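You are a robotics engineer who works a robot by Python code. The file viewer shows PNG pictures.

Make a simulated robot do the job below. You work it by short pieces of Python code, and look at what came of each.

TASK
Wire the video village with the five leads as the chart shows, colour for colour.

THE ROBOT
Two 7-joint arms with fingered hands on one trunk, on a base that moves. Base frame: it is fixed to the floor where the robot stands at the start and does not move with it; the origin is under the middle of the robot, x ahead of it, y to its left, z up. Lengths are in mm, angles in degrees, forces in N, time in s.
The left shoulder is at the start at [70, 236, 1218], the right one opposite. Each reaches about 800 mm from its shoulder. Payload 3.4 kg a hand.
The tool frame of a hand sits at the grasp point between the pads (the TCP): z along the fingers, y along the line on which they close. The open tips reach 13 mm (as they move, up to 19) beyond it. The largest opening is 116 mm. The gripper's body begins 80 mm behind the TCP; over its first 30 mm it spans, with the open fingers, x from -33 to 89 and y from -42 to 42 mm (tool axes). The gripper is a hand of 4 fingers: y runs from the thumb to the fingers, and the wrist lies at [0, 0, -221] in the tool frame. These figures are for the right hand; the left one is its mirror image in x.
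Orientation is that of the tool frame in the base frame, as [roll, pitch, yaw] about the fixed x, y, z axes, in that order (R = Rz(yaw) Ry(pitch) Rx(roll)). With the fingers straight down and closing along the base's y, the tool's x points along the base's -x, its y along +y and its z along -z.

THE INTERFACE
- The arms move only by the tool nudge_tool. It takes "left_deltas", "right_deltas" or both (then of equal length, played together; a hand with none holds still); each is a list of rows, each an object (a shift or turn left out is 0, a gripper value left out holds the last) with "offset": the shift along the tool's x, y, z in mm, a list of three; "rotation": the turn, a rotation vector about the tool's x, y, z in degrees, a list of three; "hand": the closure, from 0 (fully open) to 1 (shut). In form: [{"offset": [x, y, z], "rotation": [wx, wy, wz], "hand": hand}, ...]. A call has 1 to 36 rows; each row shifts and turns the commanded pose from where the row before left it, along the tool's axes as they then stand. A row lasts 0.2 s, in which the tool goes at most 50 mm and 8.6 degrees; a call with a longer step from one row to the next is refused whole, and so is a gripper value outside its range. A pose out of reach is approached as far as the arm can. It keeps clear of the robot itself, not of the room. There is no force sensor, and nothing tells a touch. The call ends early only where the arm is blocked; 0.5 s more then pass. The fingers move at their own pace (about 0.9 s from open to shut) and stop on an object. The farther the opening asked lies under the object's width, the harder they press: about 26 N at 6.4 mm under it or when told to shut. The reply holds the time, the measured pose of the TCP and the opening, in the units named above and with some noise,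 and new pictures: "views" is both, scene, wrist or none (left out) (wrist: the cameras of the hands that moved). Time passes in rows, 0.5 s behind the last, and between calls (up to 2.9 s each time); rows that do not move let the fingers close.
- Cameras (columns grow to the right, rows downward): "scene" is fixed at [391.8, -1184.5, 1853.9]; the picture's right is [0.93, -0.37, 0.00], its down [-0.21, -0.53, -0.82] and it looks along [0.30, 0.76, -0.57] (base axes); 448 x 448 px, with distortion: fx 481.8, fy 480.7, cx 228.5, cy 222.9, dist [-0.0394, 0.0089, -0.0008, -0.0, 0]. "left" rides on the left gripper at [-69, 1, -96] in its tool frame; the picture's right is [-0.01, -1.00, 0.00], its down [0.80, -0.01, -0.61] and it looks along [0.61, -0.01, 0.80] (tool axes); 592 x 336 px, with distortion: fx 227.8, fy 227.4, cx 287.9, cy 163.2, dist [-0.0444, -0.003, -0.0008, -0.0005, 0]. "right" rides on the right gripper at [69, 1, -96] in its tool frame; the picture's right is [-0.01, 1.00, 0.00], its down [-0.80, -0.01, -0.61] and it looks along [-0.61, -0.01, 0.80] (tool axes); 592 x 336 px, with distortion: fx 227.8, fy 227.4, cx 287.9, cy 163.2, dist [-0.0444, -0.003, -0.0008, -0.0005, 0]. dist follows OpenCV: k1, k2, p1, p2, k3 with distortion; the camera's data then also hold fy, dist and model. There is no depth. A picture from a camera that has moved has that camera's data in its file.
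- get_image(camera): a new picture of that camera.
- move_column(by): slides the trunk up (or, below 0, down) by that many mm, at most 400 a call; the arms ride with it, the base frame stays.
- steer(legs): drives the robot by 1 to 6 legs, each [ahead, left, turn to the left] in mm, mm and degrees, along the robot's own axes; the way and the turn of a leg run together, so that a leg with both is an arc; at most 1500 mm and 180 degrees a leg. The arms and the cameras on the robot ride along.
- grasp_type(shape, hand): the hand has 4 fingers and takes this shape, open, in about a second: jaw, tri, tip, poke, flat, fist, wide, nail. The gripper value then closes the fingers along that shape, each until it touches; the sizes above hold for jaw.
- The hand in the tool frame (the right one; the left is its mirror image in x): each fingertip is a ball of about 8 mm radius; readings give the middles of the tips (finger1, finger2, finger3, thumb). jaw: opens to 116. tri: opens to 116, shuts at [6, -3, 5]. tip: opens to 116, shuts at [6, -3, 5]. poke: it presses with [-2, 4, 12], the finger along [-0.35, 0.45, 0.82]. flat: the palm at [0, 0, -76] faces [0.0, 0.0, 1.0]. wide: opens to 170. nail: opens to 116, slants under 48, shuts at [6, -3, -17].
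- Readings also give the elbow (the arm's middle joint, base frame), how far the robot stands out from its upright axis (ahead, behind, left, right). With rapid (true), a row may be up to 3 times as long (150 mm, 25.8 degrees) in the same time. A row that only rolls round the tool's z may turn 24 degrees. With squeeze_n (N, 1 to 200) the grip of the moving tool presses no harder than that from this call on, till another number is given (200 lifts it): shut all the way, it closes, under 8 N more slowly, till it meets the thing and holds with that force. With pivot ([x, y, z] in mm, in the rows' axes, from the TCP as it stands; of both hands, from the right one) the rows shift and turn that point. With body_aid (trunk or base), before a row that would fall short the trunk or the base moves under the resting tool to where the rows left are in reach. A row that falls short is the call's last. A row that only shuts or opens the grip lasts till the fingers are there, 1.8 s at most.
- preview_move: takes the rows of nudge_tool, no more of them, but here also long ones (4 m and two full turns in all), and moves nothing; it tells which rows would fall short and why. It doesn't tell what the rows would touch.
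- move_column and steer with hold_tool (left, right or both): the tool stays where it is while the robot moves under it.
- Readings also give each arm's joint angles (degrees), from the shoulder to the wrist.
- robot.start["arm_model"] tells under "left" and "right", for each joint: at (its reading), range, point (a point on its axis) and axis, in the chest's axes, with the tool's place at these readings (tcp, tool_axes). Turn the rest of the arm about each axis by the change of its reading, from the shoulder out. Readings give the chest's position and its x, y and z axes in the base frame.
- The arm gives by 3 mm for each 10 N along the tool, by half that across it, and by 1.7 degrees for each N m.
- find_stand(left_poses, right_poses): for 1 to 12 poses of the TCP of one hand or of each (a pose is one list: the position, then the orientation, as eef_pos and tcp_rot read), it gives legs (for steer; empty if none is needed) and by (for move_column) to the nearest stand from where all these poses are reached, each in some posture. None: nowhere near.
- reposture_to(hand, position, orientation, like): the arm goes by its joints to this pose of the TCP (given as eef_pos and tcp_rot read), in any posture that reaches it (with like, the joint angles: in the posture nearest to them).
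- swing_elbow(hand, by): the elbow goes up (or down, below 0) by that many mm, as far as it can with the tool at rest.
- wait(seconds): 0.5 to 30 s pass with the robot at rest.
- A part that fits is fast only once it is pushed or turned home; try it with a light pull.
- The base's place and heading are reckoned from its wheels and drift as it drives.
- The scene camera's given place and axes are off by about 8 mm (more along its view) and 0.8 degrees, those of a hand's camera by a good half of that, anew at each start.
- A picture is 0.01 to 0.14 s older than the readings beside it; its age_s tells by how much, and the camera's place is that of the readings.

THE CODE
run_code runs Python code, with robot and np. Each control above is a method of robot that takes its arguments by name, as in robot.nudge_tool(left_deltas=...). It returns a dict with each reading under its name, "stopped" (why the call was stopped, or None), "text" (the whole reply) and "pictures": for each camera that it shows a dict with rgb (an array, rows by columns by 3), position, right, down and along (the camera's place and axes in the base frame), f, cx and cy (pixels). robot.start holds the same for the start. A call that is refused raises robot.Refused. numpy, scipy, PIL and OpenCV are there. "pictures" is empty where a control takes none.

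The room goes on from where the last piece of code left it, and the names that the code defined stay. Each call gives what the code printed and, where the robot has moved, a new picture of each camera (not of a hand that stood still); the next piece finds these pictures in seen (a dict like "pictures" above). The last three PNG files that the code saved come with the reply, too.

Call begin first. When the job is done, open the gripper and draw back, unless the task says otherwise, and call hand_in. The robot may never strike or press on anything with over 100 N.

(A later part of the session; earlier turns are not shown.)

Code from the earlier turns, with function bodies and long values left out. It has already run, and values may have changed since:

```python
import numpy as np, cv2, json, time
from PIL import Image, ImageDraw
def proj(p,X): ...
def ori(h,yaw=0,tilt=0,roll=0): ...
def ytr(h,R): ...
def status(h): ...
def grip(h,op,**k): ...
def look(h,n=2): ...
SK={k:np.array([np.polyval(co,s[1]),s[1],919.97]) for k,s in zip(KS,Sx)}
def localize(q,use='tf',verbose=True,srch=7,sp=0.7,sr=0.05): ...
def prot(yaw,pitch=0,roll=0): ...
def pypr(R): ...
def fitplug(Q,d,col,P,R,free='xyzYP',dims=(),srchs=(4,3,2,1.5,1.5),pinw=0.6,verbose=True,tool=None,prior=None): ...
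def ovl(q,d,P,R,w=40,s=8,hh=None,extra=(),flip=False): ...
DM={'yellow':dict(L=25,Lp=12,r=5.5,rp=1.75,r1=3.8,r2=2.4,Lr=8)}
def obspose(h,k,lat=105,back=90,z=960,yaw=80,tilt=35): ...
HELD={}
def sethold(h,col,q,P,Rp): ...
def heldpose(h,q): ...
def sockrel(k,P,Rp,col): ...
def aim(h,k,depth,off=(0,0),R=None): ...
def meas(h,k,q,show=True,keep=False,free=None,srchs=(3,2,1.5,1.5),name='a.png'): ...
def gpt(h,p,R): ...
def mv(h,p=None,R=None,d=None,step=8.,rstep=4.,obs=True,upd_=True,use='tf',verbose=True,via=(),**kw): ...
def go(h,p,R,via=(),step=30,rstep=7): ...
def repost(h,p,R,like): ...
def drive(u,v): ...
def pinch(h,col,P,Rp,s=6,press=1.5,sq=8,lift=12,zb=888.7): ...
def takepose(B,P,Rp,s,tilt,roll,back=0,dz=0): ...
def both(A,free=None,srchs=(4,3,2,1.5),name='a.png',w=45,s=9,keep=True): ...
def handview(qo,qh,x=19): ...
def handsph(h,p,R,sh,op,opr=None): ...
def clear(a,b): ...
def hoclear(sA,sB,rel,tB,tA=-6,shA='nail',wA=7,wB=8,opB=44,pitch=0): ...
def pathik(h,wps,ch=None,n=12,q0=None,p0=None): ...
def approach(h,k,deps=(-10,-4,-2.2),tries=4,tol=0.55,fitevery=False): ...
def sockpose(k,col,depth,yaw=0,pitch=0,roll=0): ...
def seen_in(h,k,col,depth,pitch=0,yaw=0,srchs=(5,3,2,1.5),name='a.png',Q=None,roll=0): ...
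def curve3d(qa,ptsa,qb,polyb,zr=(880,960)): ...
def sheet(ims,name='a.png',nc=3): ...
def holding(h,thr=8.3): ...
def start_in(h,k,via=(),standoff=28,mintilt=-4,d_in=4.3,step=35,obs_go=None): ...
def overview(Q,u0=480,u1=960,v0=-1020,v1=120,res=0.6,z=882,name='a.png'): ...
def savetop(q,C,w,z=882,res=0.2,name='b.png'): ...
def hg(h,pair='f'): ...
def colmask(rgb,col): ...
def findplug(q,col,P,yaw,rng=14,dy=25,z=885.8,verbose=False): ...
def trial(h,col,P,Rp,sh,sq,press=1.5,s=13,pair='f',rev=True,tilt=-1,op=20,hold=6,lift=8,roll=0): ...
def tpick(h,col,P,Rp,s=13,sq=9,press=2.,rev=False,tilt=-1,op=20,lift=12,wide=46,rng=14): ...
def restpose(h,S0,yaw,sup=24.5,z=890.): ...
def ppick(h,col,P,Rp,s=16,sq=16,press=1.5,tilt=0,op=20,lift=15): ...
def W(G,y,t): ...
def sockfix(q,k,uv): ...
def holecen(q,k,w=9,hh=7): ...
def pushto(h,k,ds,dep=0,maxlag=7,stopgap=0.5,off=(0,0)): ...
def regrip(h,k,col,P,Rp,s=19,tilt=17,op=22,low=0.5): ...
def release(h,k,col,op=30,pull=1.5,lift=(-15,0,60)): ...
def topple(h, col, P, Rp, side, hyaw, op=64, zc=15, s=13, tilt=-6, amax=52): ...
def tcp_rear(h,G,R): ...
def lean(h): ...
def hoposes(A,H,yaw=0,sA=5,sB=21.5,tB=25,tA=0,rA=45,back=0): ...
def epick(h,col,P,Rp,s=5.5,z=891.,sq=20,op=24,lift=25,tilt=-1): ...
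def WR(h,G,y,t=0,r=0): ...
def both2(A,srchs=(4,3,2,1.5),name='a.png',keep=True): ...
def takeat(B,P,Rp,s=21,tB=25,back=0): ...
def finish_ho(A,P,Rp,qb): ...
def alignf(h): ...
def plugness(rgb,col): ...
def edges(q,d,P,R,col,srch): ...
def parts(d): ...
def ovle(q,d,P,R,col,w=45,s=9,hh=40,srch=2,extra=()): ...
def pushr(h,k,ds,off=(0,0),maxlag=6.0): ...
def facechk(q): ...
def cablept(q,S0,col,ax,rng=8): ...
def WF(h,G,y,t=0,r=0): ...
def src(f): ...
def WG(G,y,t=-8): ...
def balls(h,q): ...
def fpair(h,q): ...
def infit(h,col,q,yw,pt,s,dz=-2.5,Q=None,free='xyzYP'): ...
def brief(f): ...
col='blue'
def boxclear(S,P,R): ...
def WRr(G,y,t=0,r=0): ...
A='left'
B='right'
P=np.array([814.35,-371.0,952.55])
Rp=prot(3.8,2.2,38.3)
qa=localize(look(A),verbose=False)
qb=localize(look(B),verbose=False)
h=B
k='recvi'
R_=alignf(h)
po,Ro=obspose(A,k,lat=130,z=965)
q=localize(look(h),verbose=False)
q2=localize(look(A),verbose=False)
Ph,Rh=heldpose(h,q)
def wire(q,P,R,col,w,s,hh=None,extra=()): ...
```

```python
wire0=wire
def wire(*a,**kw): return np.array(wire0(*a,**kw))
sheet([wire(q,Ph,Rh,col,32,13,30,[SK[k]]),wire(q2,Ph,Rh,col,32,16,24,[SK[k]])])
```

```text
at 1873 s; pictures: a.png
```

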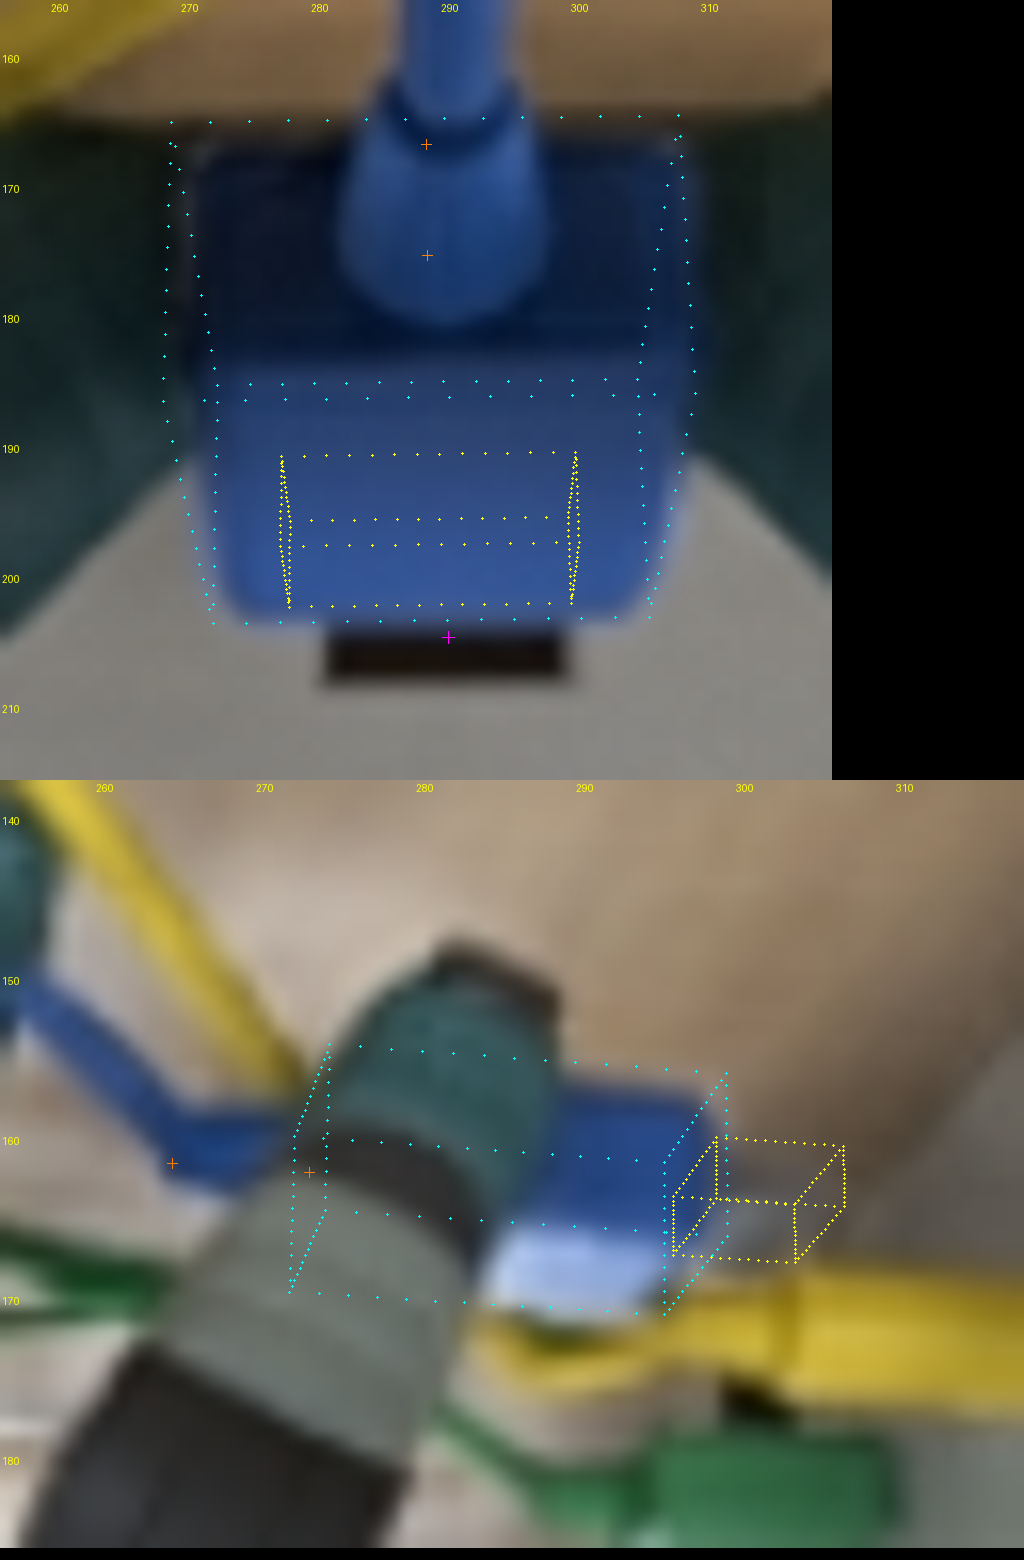

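```python
a=pypr(Rh); R1=prot(a[0],a[1]+2.5,a[2]-0.7); P1=Ph+Rh@np.array([-0.5,0.75,0.5])
sethold(h,col,q,P1,R1)
R_=alignf(h); print(ytr(h,R_))
q=mv(h,aim(h,k,-14,R=R_),R_,step=4,rstep=2)
r_=approach(h,k,deps=(-5,))
q=localize(look(h),verbose=False); q2=localize(look(A),verbose=False)
Ph,Rh=heldpose(h,q); print(sockrel(k,Ph,Rh,col))
sheet([wire(q,Ph,Rh,col,32,13,30,[SK[k]]),wire(q2,Ph,Rh,col,32,16,24,[SK[k]])])
```

```text
[-0.88 22.28  1.03]
right at [ 872.41 -480.36  916.13] [-1.  22.3  0.9] err [ 0.72 -0.43  0.59] [50, 13] open 1.6
  tip [-4.83  1.45  0.25] open 1.6
  tip [-4.9   0.05 -0.  ]
(array([-4.89,  0.05, -0.01]), array([-0.06,  0.05, -0.11]))
at 1876 s; pictures: scene, right, a.png
```

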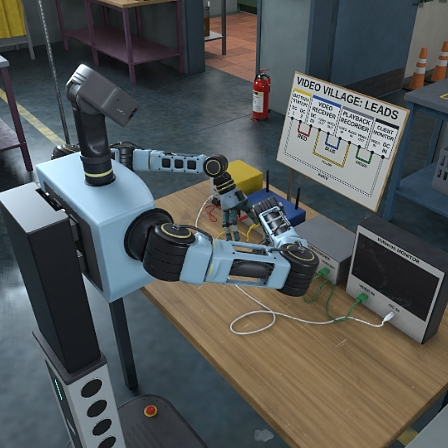

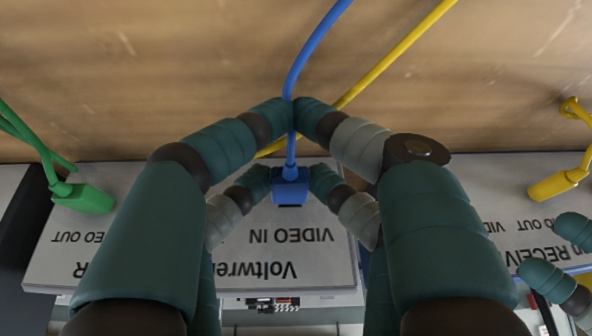

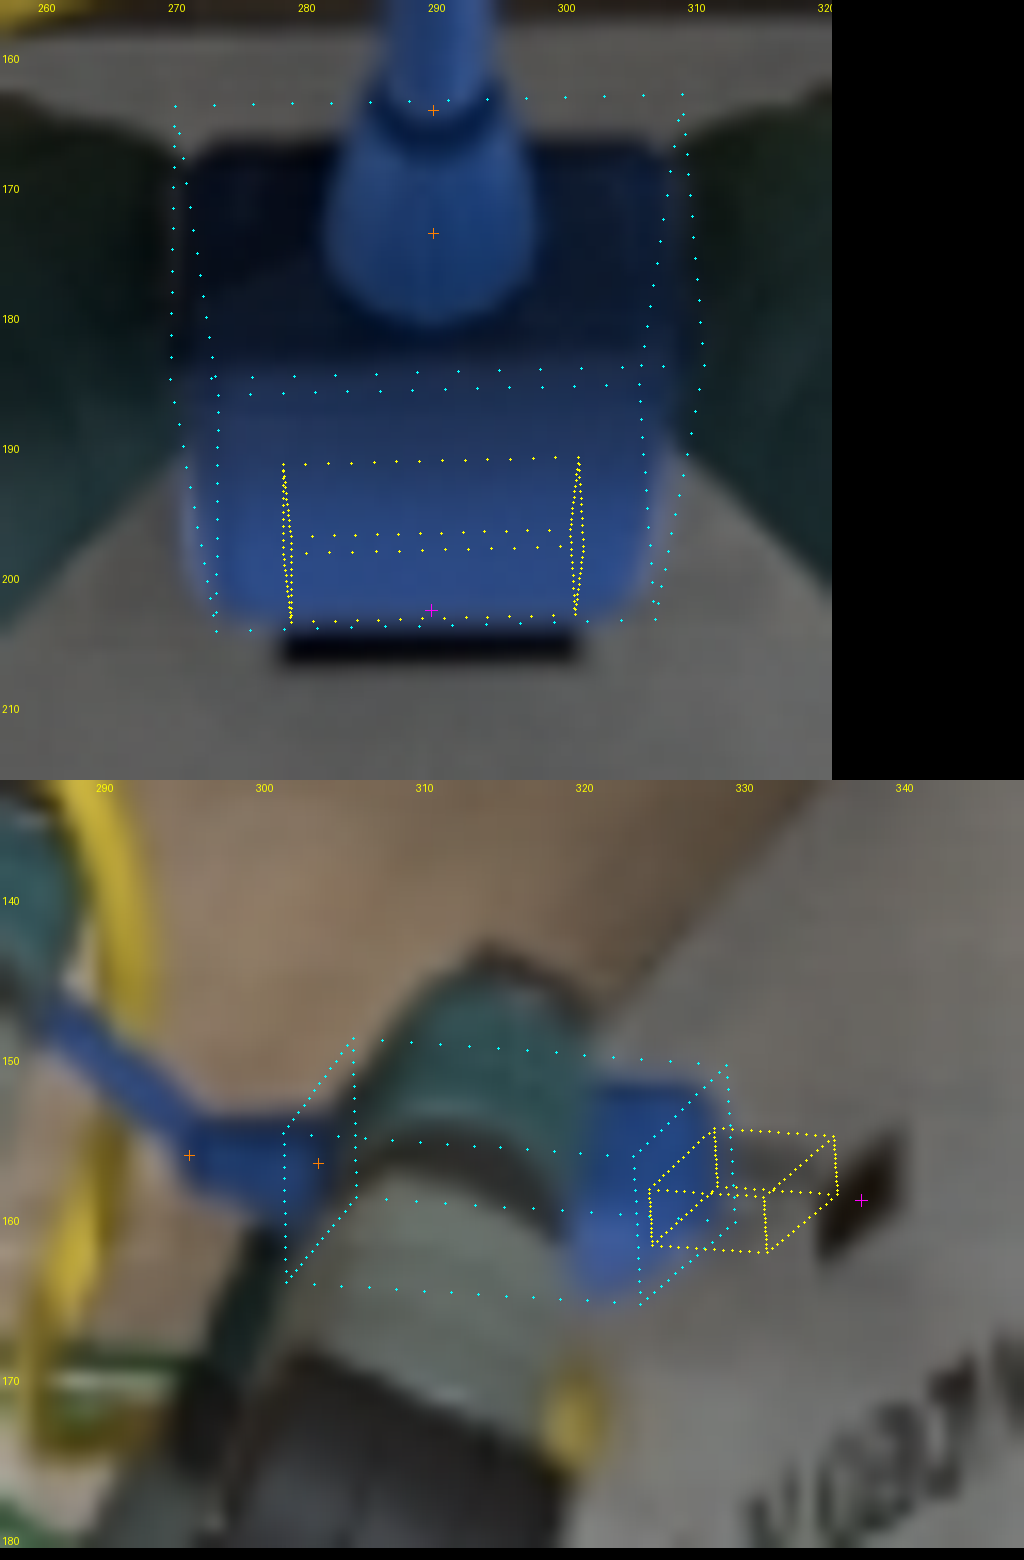

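```python
a=pypr(Rh); R1=prot(a[0]-1.1,a[1],a[2]+0.4); P1=Ph+Rh@np.array([0,-0.55,0.3])
sethold(h,col,q,P1,R1)
R_=alignf(h); print(ytr(h,R_))
q=mv(h,aim(h,k,-4,R=R_),R_,step=2,rstep=1)
r_=approach(h,k,deps=(-2,),tol=0.45)
q,q2=pushr(h,k,[1.5,3.5,5.5],off=(0,0),maxlag=3.0)
Ph,Rh=heldpose(h,q)
sheet([wire(q,Ph,Rh,col,32,13,30,[SK[k]]),wire(q2,Ph,Rh,col,32,16,24,[SK[k]])])
```

```text
[ 0.22 22.27  0.64]
right at [ 881.37 -481.35  915.12] [ 0.  22.3  0.9] err [-0.31 -1.   -0.12] [45, 15] open 1.6
  tip [-2.17 -0.28 -0.21] open 1.6
 cmd 1.5 rigid tip [ 0.41  0.63 -0.73] lag 1.09 [43, 16]
 cmd 3.5 rigid tip [ 1.55  0.36 -0.94] lag 1.95 [41, 16]
 cmd 5.5 rigid tip [ 2.92 -0.19 -1.3 ] lag 2.58 [41, 16]
at 1880 s; pictures: scene, right, a.png
```

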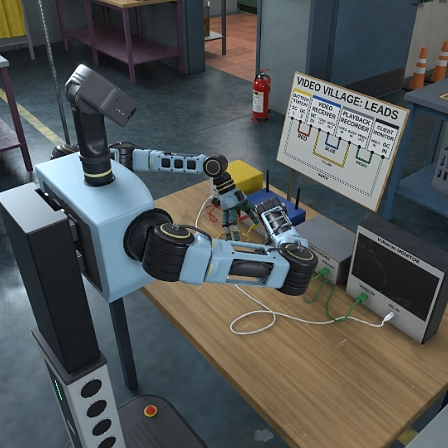

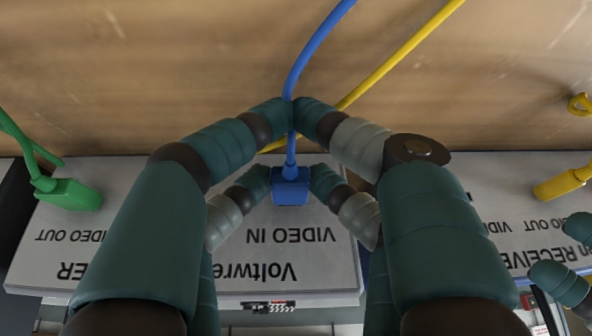

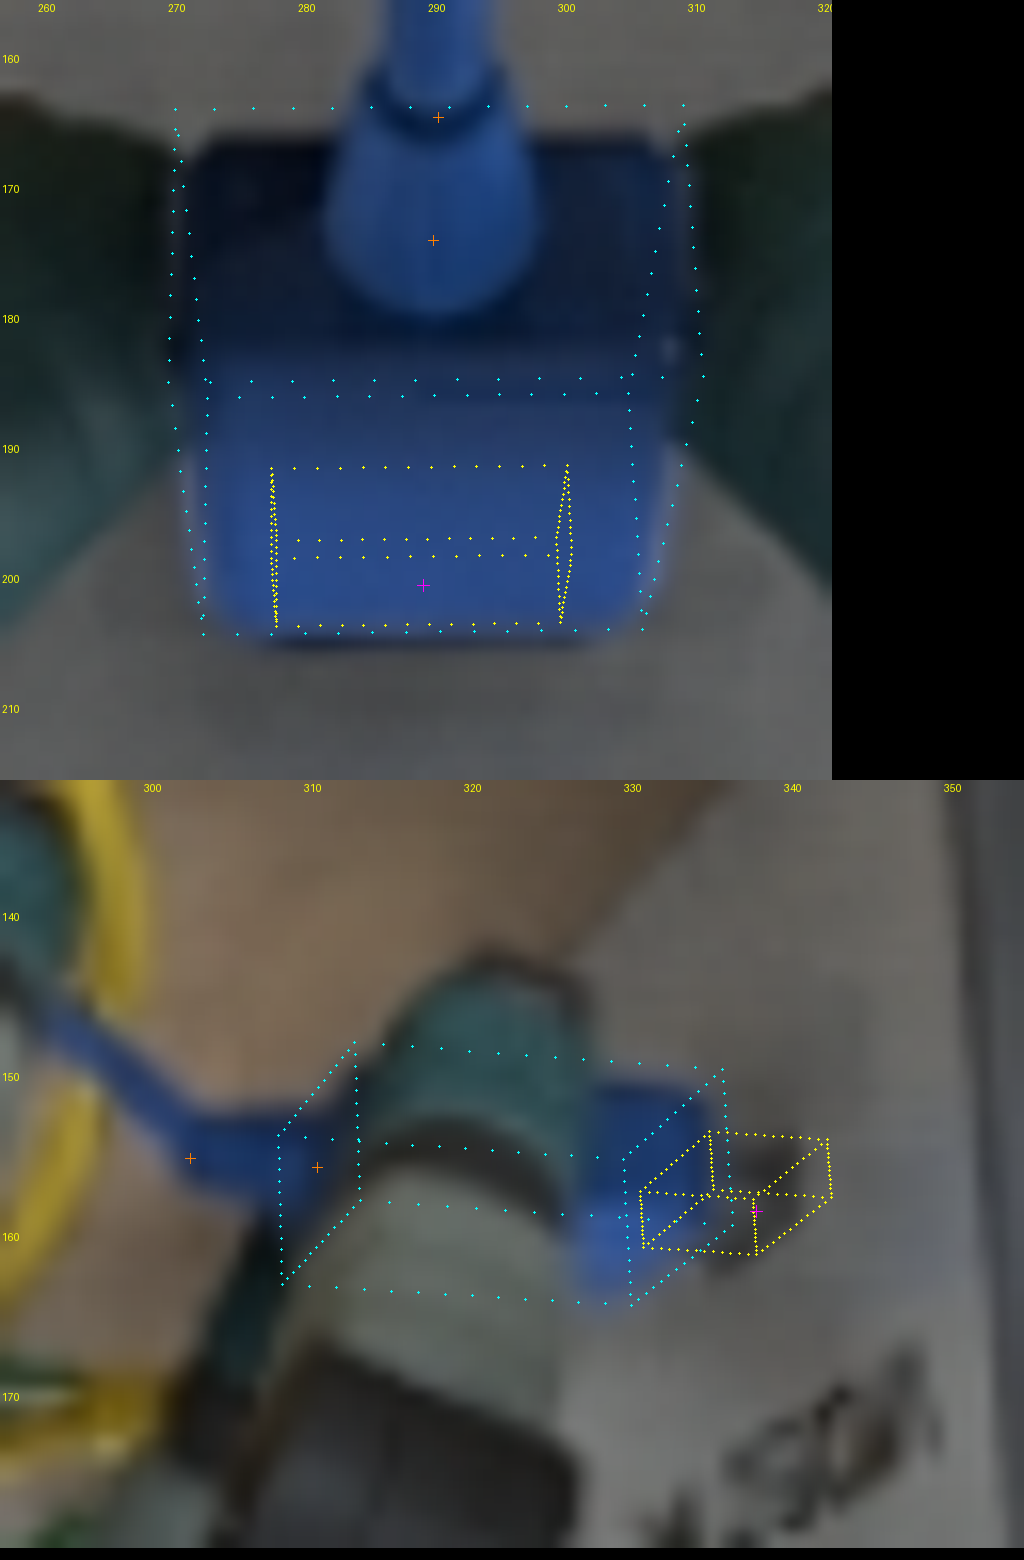

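```python
q,q2=pushr(h,k,[7,9,10.5,12],off=(0,0.8),maxlag=6.8)
Ph,Rh=heldpose(h,q); print(facechk(q)[:4])
sheet([wire(q,Ph,Rh,col,32,13,30,[SK[k]]),wire(q2,Ph,Rh,col,32,16,24,[SK[k]])])
```

```text
cmd 7 rigid tip [ 4.49 -0.19 -0.48] lag 2.51 [44, 16]
 cmd 9 rigid tip [ 5.03  0.07 -0.38] lag 3.97 [38, 16]
 cmd 10.5 rigid tip [ 5.65  0.27 -0.75] lag 4.85 [43, 17]
 cmd 12 rigid tip [ 8.76  0.4  -0.63] lag 3.24 [36, 17]
[[-476.51    0.04   -0.15]
 [-486.91    0.14   -0.13]
 [-470.51    0.06   -0.04]
 [-314.94    0.19   -0.02]]
at 1883 s; pictures: scene, right, a.png
```

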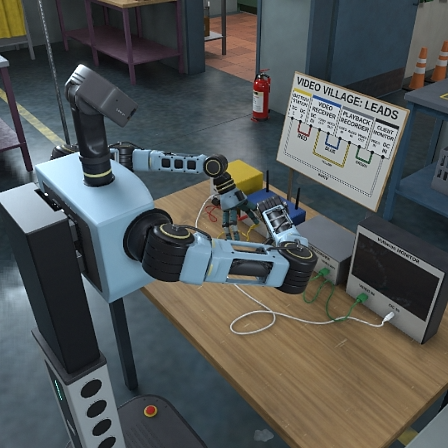

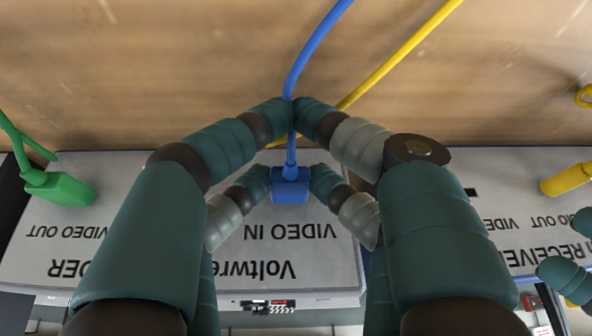

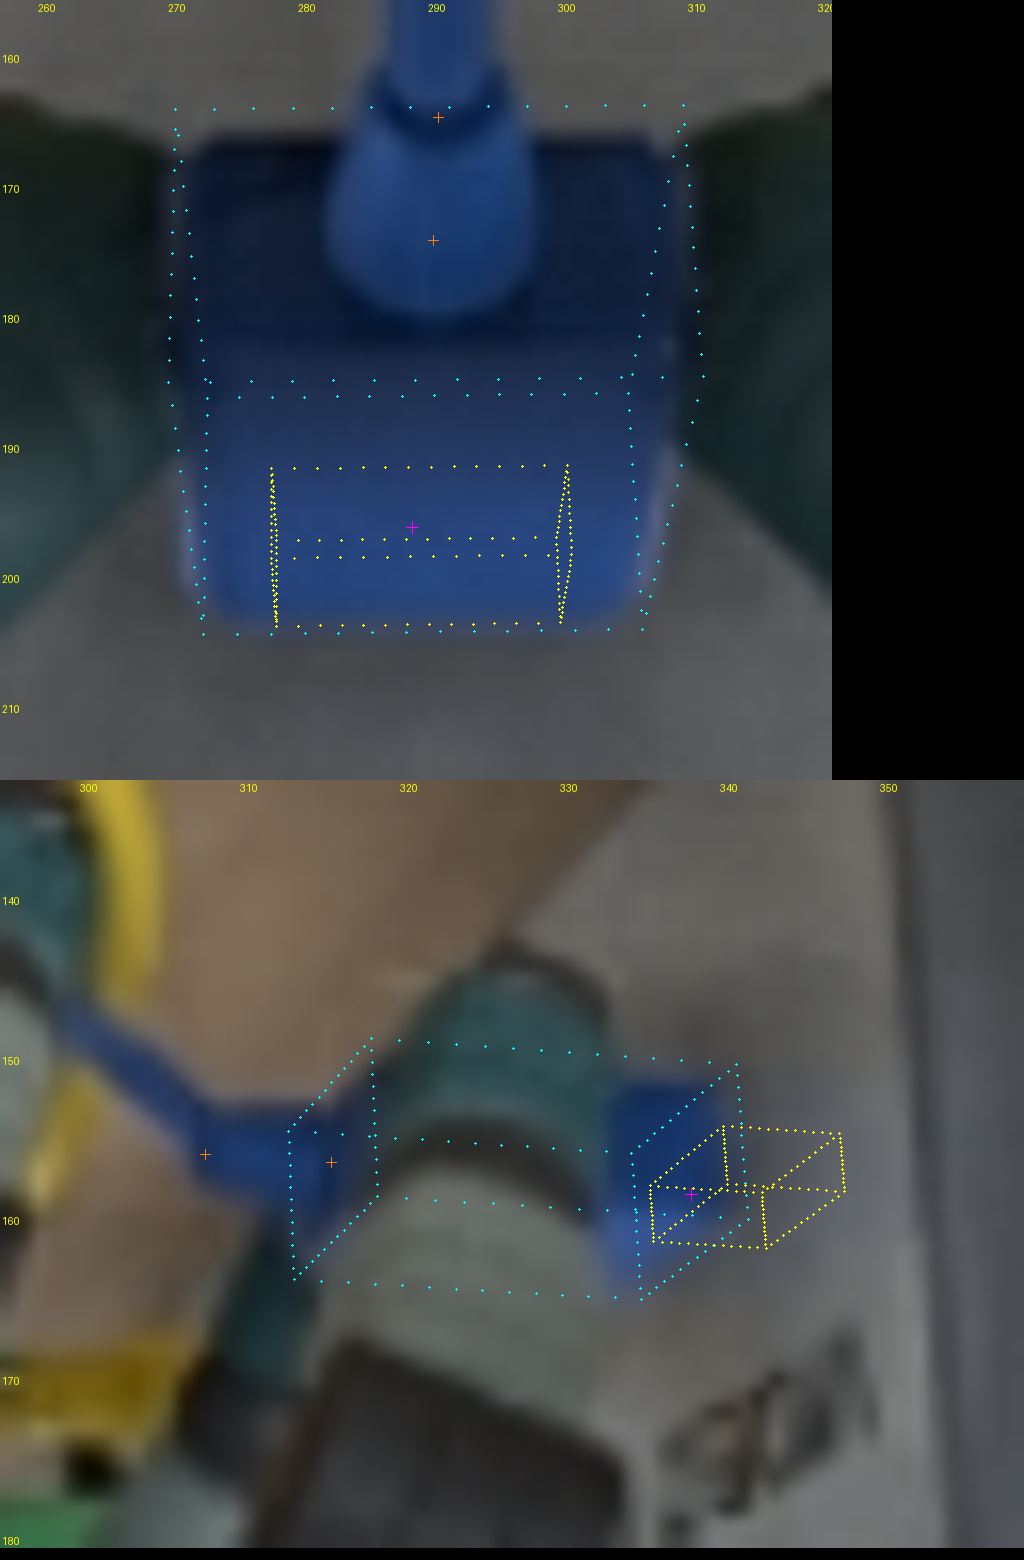

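```python
q,q2=pushr(h,k,[13.3,14.5,15.5,16.3],off=(-0.2,0.9),maxlag=5.6)
Ph,Rh=heldpose(h,q); print(facechk(q)[:4])
sheet([wire(q,Ph,Rh,col,32,13,30,[SK[k]]),wire(q2,Ph,Rh,col,32,16,24,[SK[k]])])
```

```text
cmd 13.3 rigid tip [ 9.82  0.38 -0.39] lag 3.48 [33, 17]
 cmd 14.5 rigid tip [ 9.9   0.37 -0.21] lag 4.6 [40, 17]
 cmd 15.5 rigid tip [10.12  0.41 -0.17] lag 5.38 [38, 17]
 cmd 16.3 rigid tip [10.28  0.4  -0.26] lag 6.02 [36, 17]
[[-476.51   -0.04    0.01]
 [-486.91    0.08   -0.02]
 [-470.51   -0.05   -0.03]
 [-314.94    0.12    0.01]]
at 1885 s; pictures: scene, a.png
```

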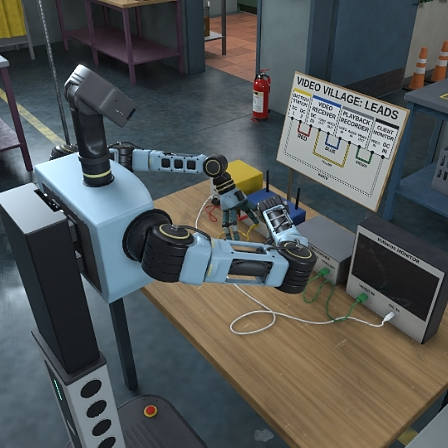

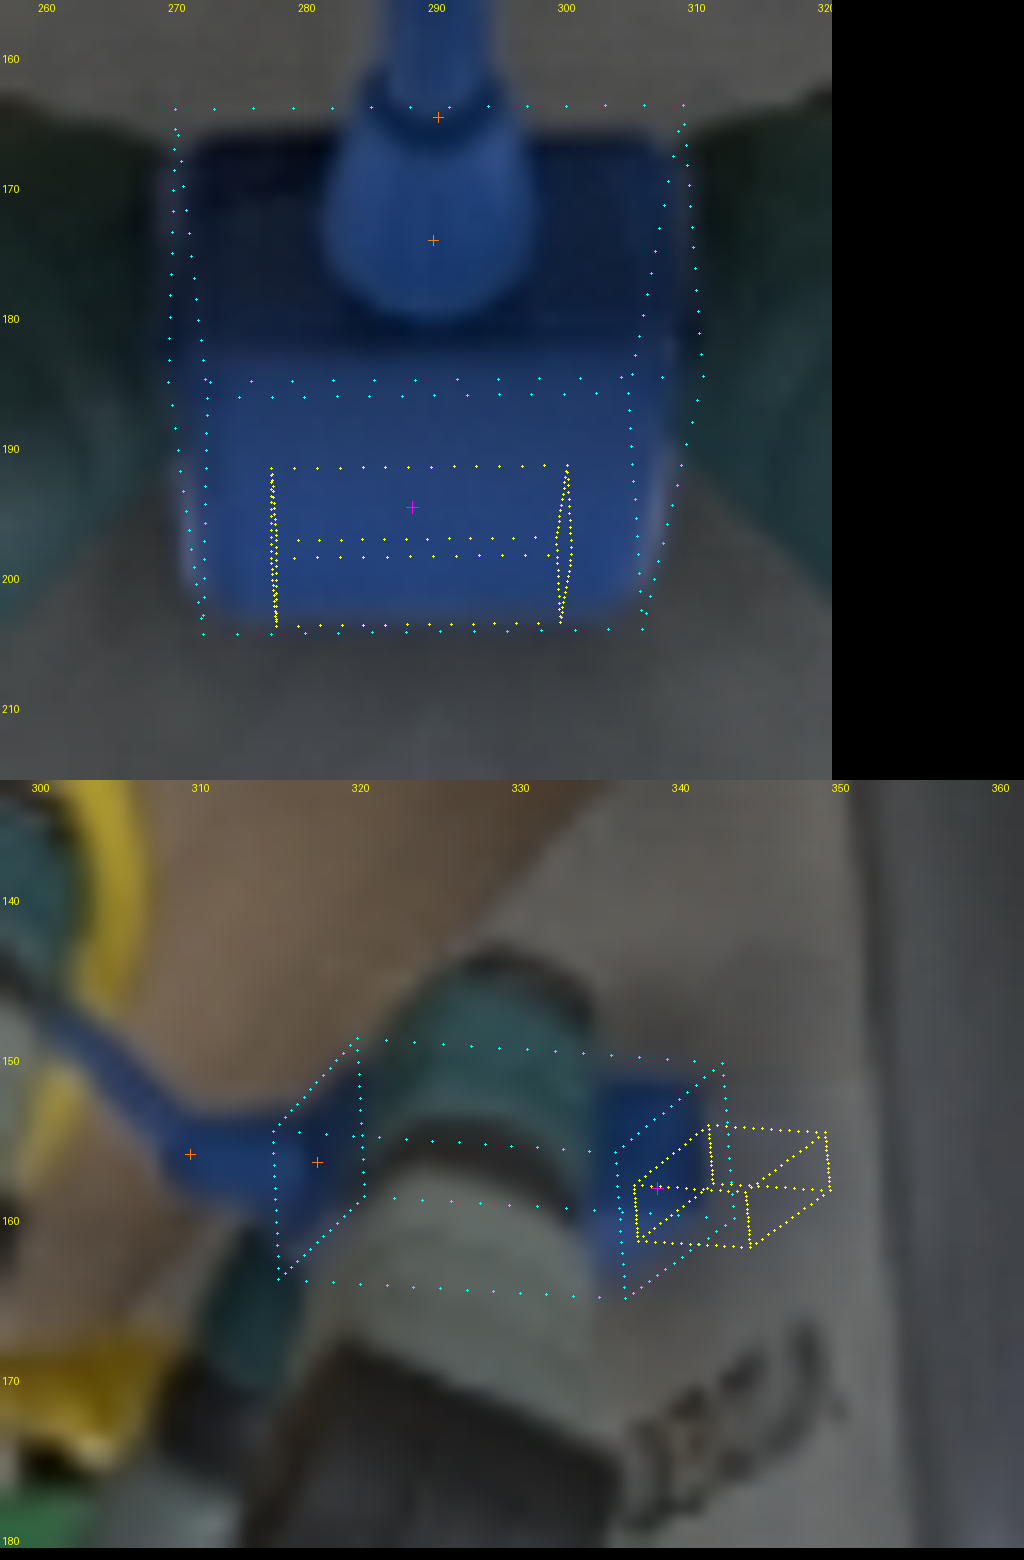

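```python
q,q2=pushr(h,k,[11.3,9.6,7.6,9.6,13,10],off=(0,0.2),maxlag=6.0)
grip(h,38)
mv(h,d=[-20,0,55],verbose=False)
P,Rp,Q=seen_in(h,k,col,9.1,srchs=(3,2,1.5))
HELD.pop(h,None); status(h)
```

```text
cmd 11.3 rigid tip [ 9.78  0.48 -0.26] lag 1.52 [40, 16]
 cmd 9.6 rigid tip [ 9.5   0.39 -0.31] lag 0.1 [39, 16]
 cmd 7.6 rigid tip [ 9.15  0.44 -0.38] lag -1.55 [38, 16]
 cmd 9.6 rigid tip [ 9.14  0.35 -0.39] lag 0.46 [36, 16]
 cmd 13 rigid tip [ 9.79  0.45 -0.18] lag 3.21 [40, 17]
 cmd 10 rigid tip [ 9.51  0.5  -0.07] lag 0.49 [40, 16]
 in socket: depth 9.74 gap -0.54 ypr [-1.  -0.1 -0.4] [[46, 8], [41, 7]]
  pads: s 39.59 axis rel. pads (y,z) [ 0.52 50.35]
right p [ 875.  -479.9  972. ] ytr [ 0.1 22.2  0.7] open 37.7 q [73.7, 35.6, -83.7, 100.4, 56.4, -78.8, -23.7] elb [ 638. -737. 1187.] chest [ 334. -374. 1253.] t 1893.5
at 1893 s; pictures: scene, right, a.png
```

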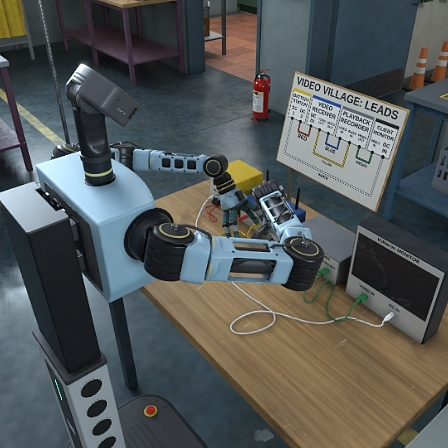

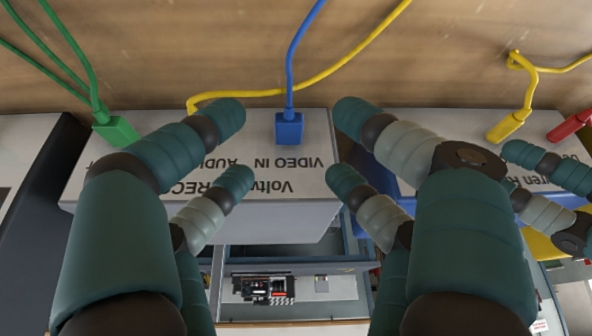

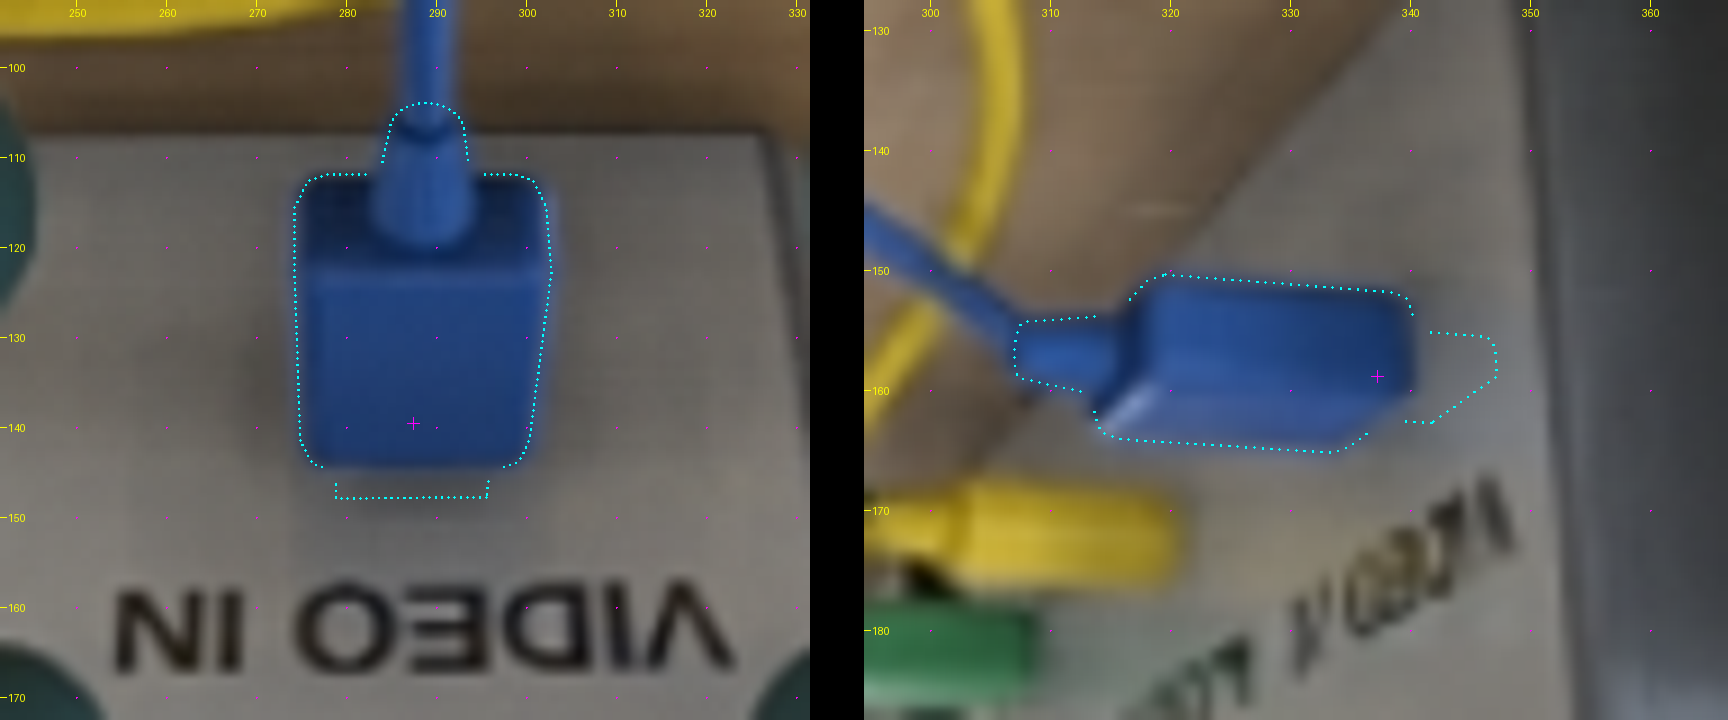

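```python
go('right',[750,-500,1030],ori('right',0,-10),via=[([830,-490,1010],ori('right',0,10))])
grip('right',116)
go('left',[750,-150,975],ori('left',0,-22),via=[([800,-270,1010],ori('left',-50,15))])
ql=localize(look('left'));qr=localize(look('right'))
overview([ql,qr],u0=600,v0=-620,v1=60,res=0.38)
```

```text
right p [ 751.2 -501.7 1029.6] ytr [ 0.2 -9.9  0.3] open 37.9 q [77.8, 39.3, -76.2, 104.7, 91.3, -102.1, -25.0] elb [ 633. -752. 1212.] chest [ 334. -374. 1253.] t 1895.0
left p [ 750.  -152.3  978. ] ytr [ -0.3 -22.5   0.2] open 115.8 q [71.8, 47.2, -78.2, 94.1, 93.8, -104.8, -42.6] elb [ 608.   53. 1191.] chest [ 334. -373. 1253.] t 1899.6
loc left [-0.37  0.53 -0.32 -0.01  0.05 -0.02] [165, 0] 0.06 tcp [ 749.39 -151.07  977.18] [ -0.29 -22.56   0.13]
loc right [ 0.42  0.72  0.29 -0.    0.06  0.01] [138, 24] 0.06 tcp [ 750.85 -502.31 1029.6 ] [  0.26 -10.12   0.22]
at 1900 s; pictures: scene, right, left, a.png
```

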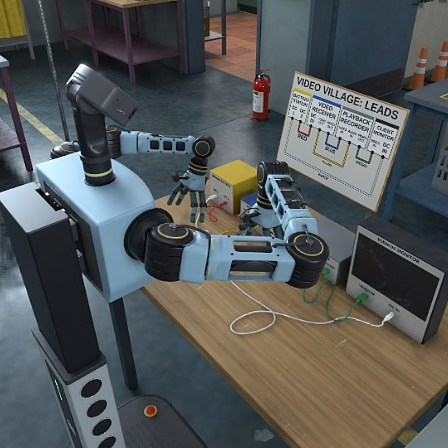

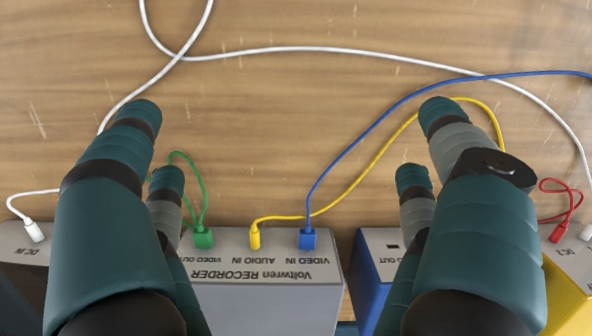

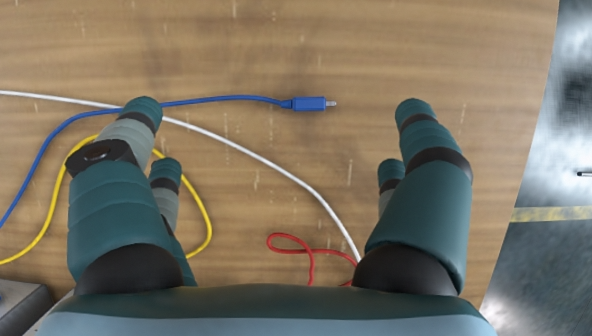

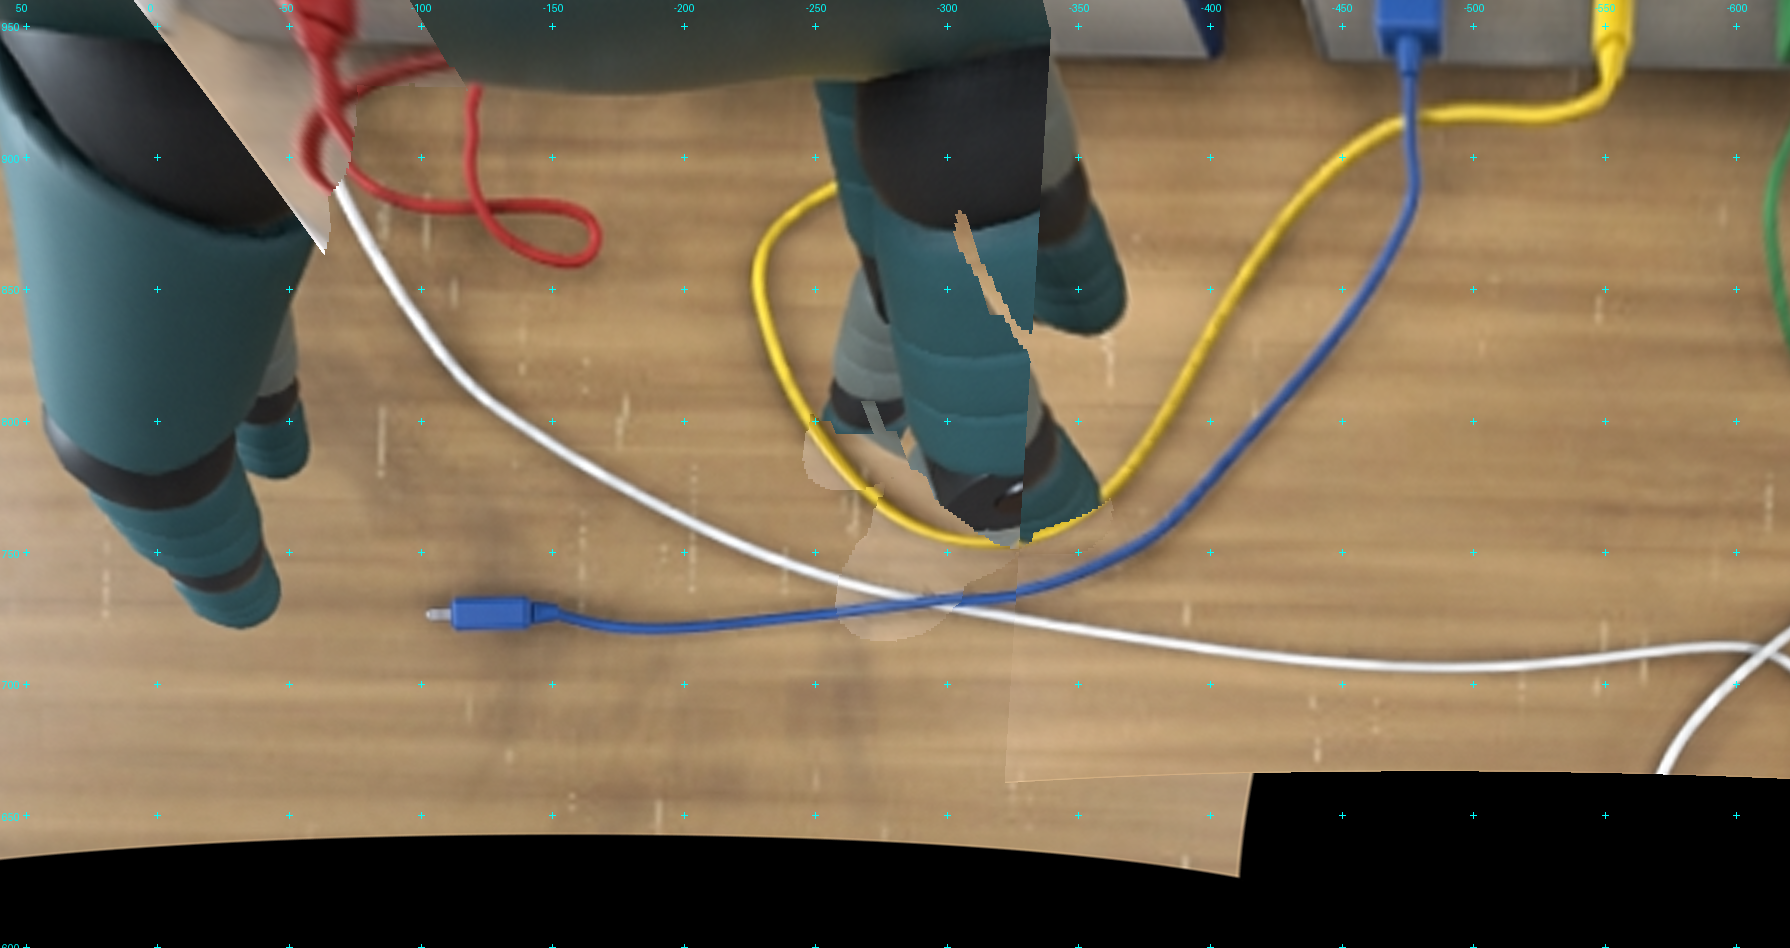

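```python
h='left'; col='blue'
B2=fitplug([ql],DM[col],col,np.array([727.3,-113.5,890.1]),prot(91,0,90),free='xyY',pinw=0.2)[:2]
yw=pypr(B2[1])[0]; G=B2[0]-B2[1][:,0]*6.3
grip(h,32)
go(h,*WR(h,G+[0,0,45],yw,-1),via=[([735,-130,960],ori(h,45,-10))])
q=localize(look(h)); B2=fitplug([q],DM[col],col,*B2,free='xyY',pinw=0.2)[:2]
res=epick(h,col,*B2,s=6.3,z=891.5,op=24,sq=20,lift=25)
q=localize(look(h),verbose=False); Ph,Rh=heldpose(h,q); print(Ph,pypr(Rh),hg(h),hg(h,'r'))
```

```text
plug [ 726.84 -114.25  890.1 ] [91. -0. 90.] tip [ 726.67 -105.05  890.1 ] n [119] res 0.27 sd [0.06 0.09 0.21] {}
left p [ 725.8 -100.7  940.4] ytr [90.9 -1.  -0.1] open 30.1 q [63.7, 71.1, -77.8, 120.8, 76.6, -82.4, 50.4] elb [ 513.  124. 1205.] chest [ 335. -373. 1250.] t 1905.4
loc left [ 0.79  0.16 -0.57  0.07  0.08 -0.05] [81, 0] 0.14 tcp [ 726.74 -100.72  939.83] [90.86 -0.93 -0.06]
plug [ 726.77 -113.75  890.1 ] [91.5  0.  90. ] tip [ 726.52 -104.55  890.1 ] n [173] res 0.29 sd [0.03 0.07 0.11] {}
left at [ 728.18 -100.51  915.65] [91.3 -1.   0.1] err [ 1.76  0.47 -1.81] [81, 0] open 30.1
left at [ 726.23 -101.32  897.39] [91.4 -1.   0. ] err [-0.27 -0.34 -1.1 ] [74, 0] open 23.1
left at [ 727.28 -100.79  895.63] [91.4 -1.  -0. ] err [0.8  0.19 0.15] [76, 0] open 23.1
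plug [ 729.16 -113.56  890.1 ] [92.4  0.  90. ] tip [ 728.78 -104.36  890.1 ] n [172] res 0.34 sd [0.03 0.05 0.1 ] {}
s 5.97 z 891.73
left at [ 727.45 -100.19  920.01] [91.4 -0.9 -0. ] err [ 0.51  0.69 -0.56] [83, 0] open 5.2
[[-19.2, 13.0, 4.4], [19.0, 4.8, 3.0], [18.8, -5.7, 3.2], [-18.6, -8.1, 3.0]]
[ 729.34 -112.94  914.5 ] [92.36 -0.03 90.04] 5.25 10.55
at 1912 s; pictures: scene, left, a.png
```

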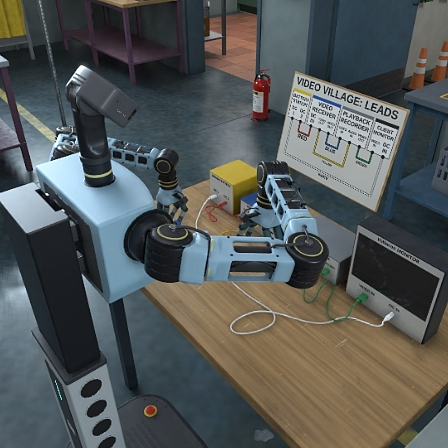

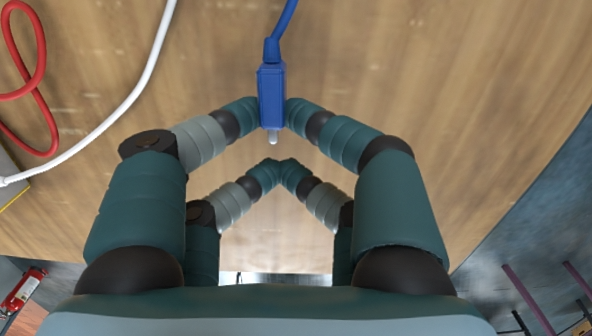

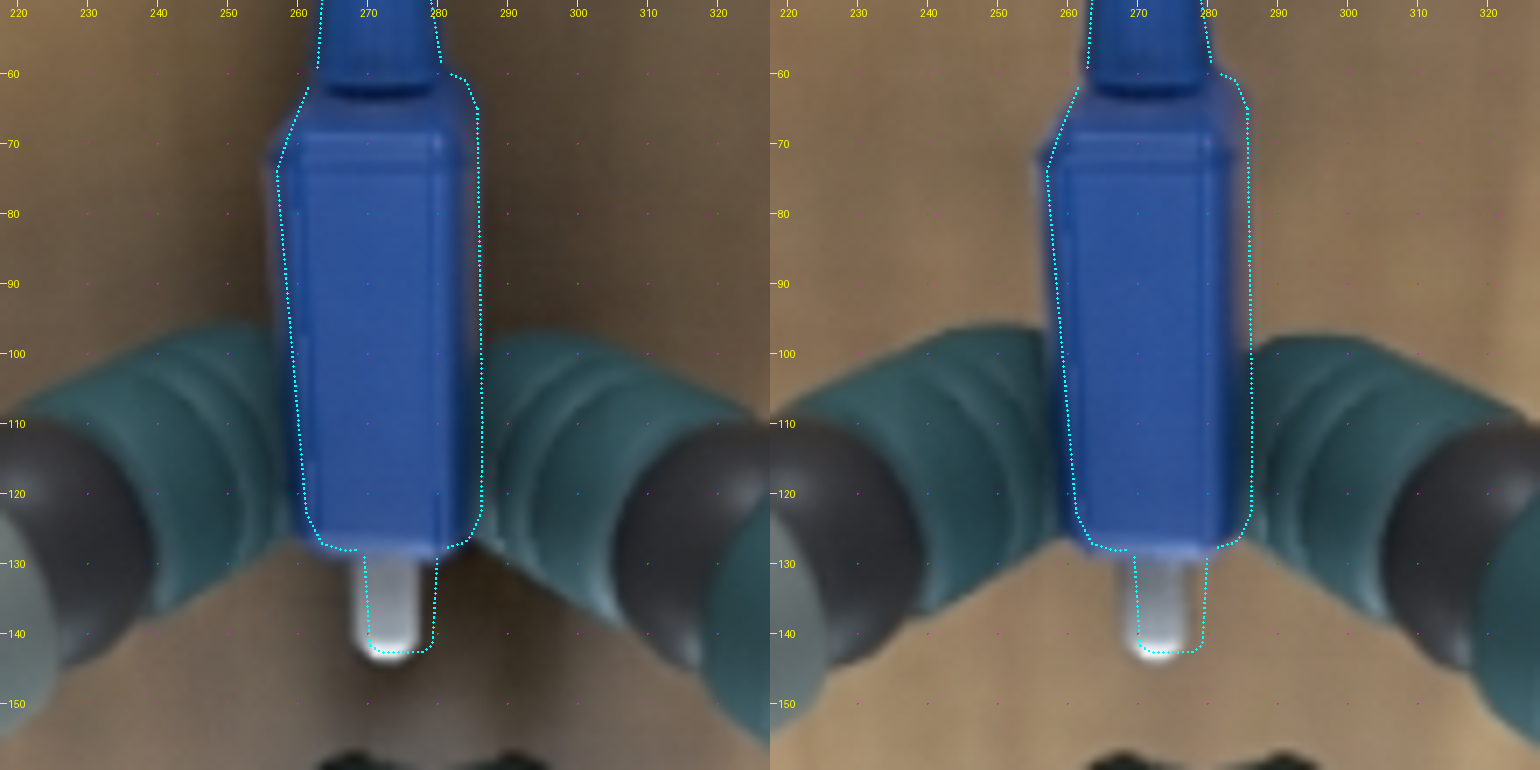

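```python
for Gx,y in [([700,-170,922],55),([690,-270,925],15),([790,-335,950],0)]:
    q=mv(h,*WRr(Gx,y,-1),step=10,rstep=4); print(hg(h,'r'))
    if hg(h,'r')<9.5: break
A='left'; B='right'; H=np.array([815,-345,955.])
(pa,Ra),(pb,Rb)=hoposes(A,H,sA=6.0,sB=20.5,rA=50,back=70)
q=mv(A,pa,Ra,step=8,rstep=4); print(hg(A,'r'))
grip(B,40)
go(B,pb,Rb,via=[([745,-460,1030],ori('right',0,10,20))])
P,Rp,qa,qb=both2(A)
print(pypr(Rp))
```

```text
left at [ 710.3  -155.06  926.54] [55.5 -1.  -0.2] err [-0.64 -0.69  0.57] [98, 0] open 5.2
10.55
left at [ 707.4  -265.72  927.7 ] [14.9 -0.9 -0.2] err [-1.02 -0.66 -1.27] [82, 5] open 4.9
10.55
left at [ 809.36 -334.16  953.75] [-0.3 -0.9 -0.1] err [ 0.29  0.84 -0.22] [56, 28] open 4.9
10.8
left at [ 827.77 -341.93  956.8 ] [  0.1  -0.2 -49.6] err [-0.23 -0.23 -0.96] [7, 18] open 5.4
10.75
right p [ 744.9 -382.2  997.3] ytr [-0.2 24.6 40. ] open 39.6 q [52.7, 50.5, -74.6, 132.9, 42.1, -53.7, 3.5] elb [ 571. -793. 1139.] chest [ 333. -373. 1252.] t 1929.4
plug [ 814.52 -344.9   956.55] [ 4.4  4.6 39.7] tip [ 823.66 -344.19  957.28] n [186, 87] res 0.33 sd [0.04 0.07 0.06 0.2  0.18 0.21] {}
 loc [6, 18] [33, 11] moved [-0.37  2.39  1.97] [ 3.   4.9 -0.7]
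 taker pads in plug frame [-50.22   3.05  59.77] pinch axis [ 0.11  0.99 -0.  ]
[ 4.39  4.57 39.71]
at 1929 s; pictures: scene, right, left, a.png
```

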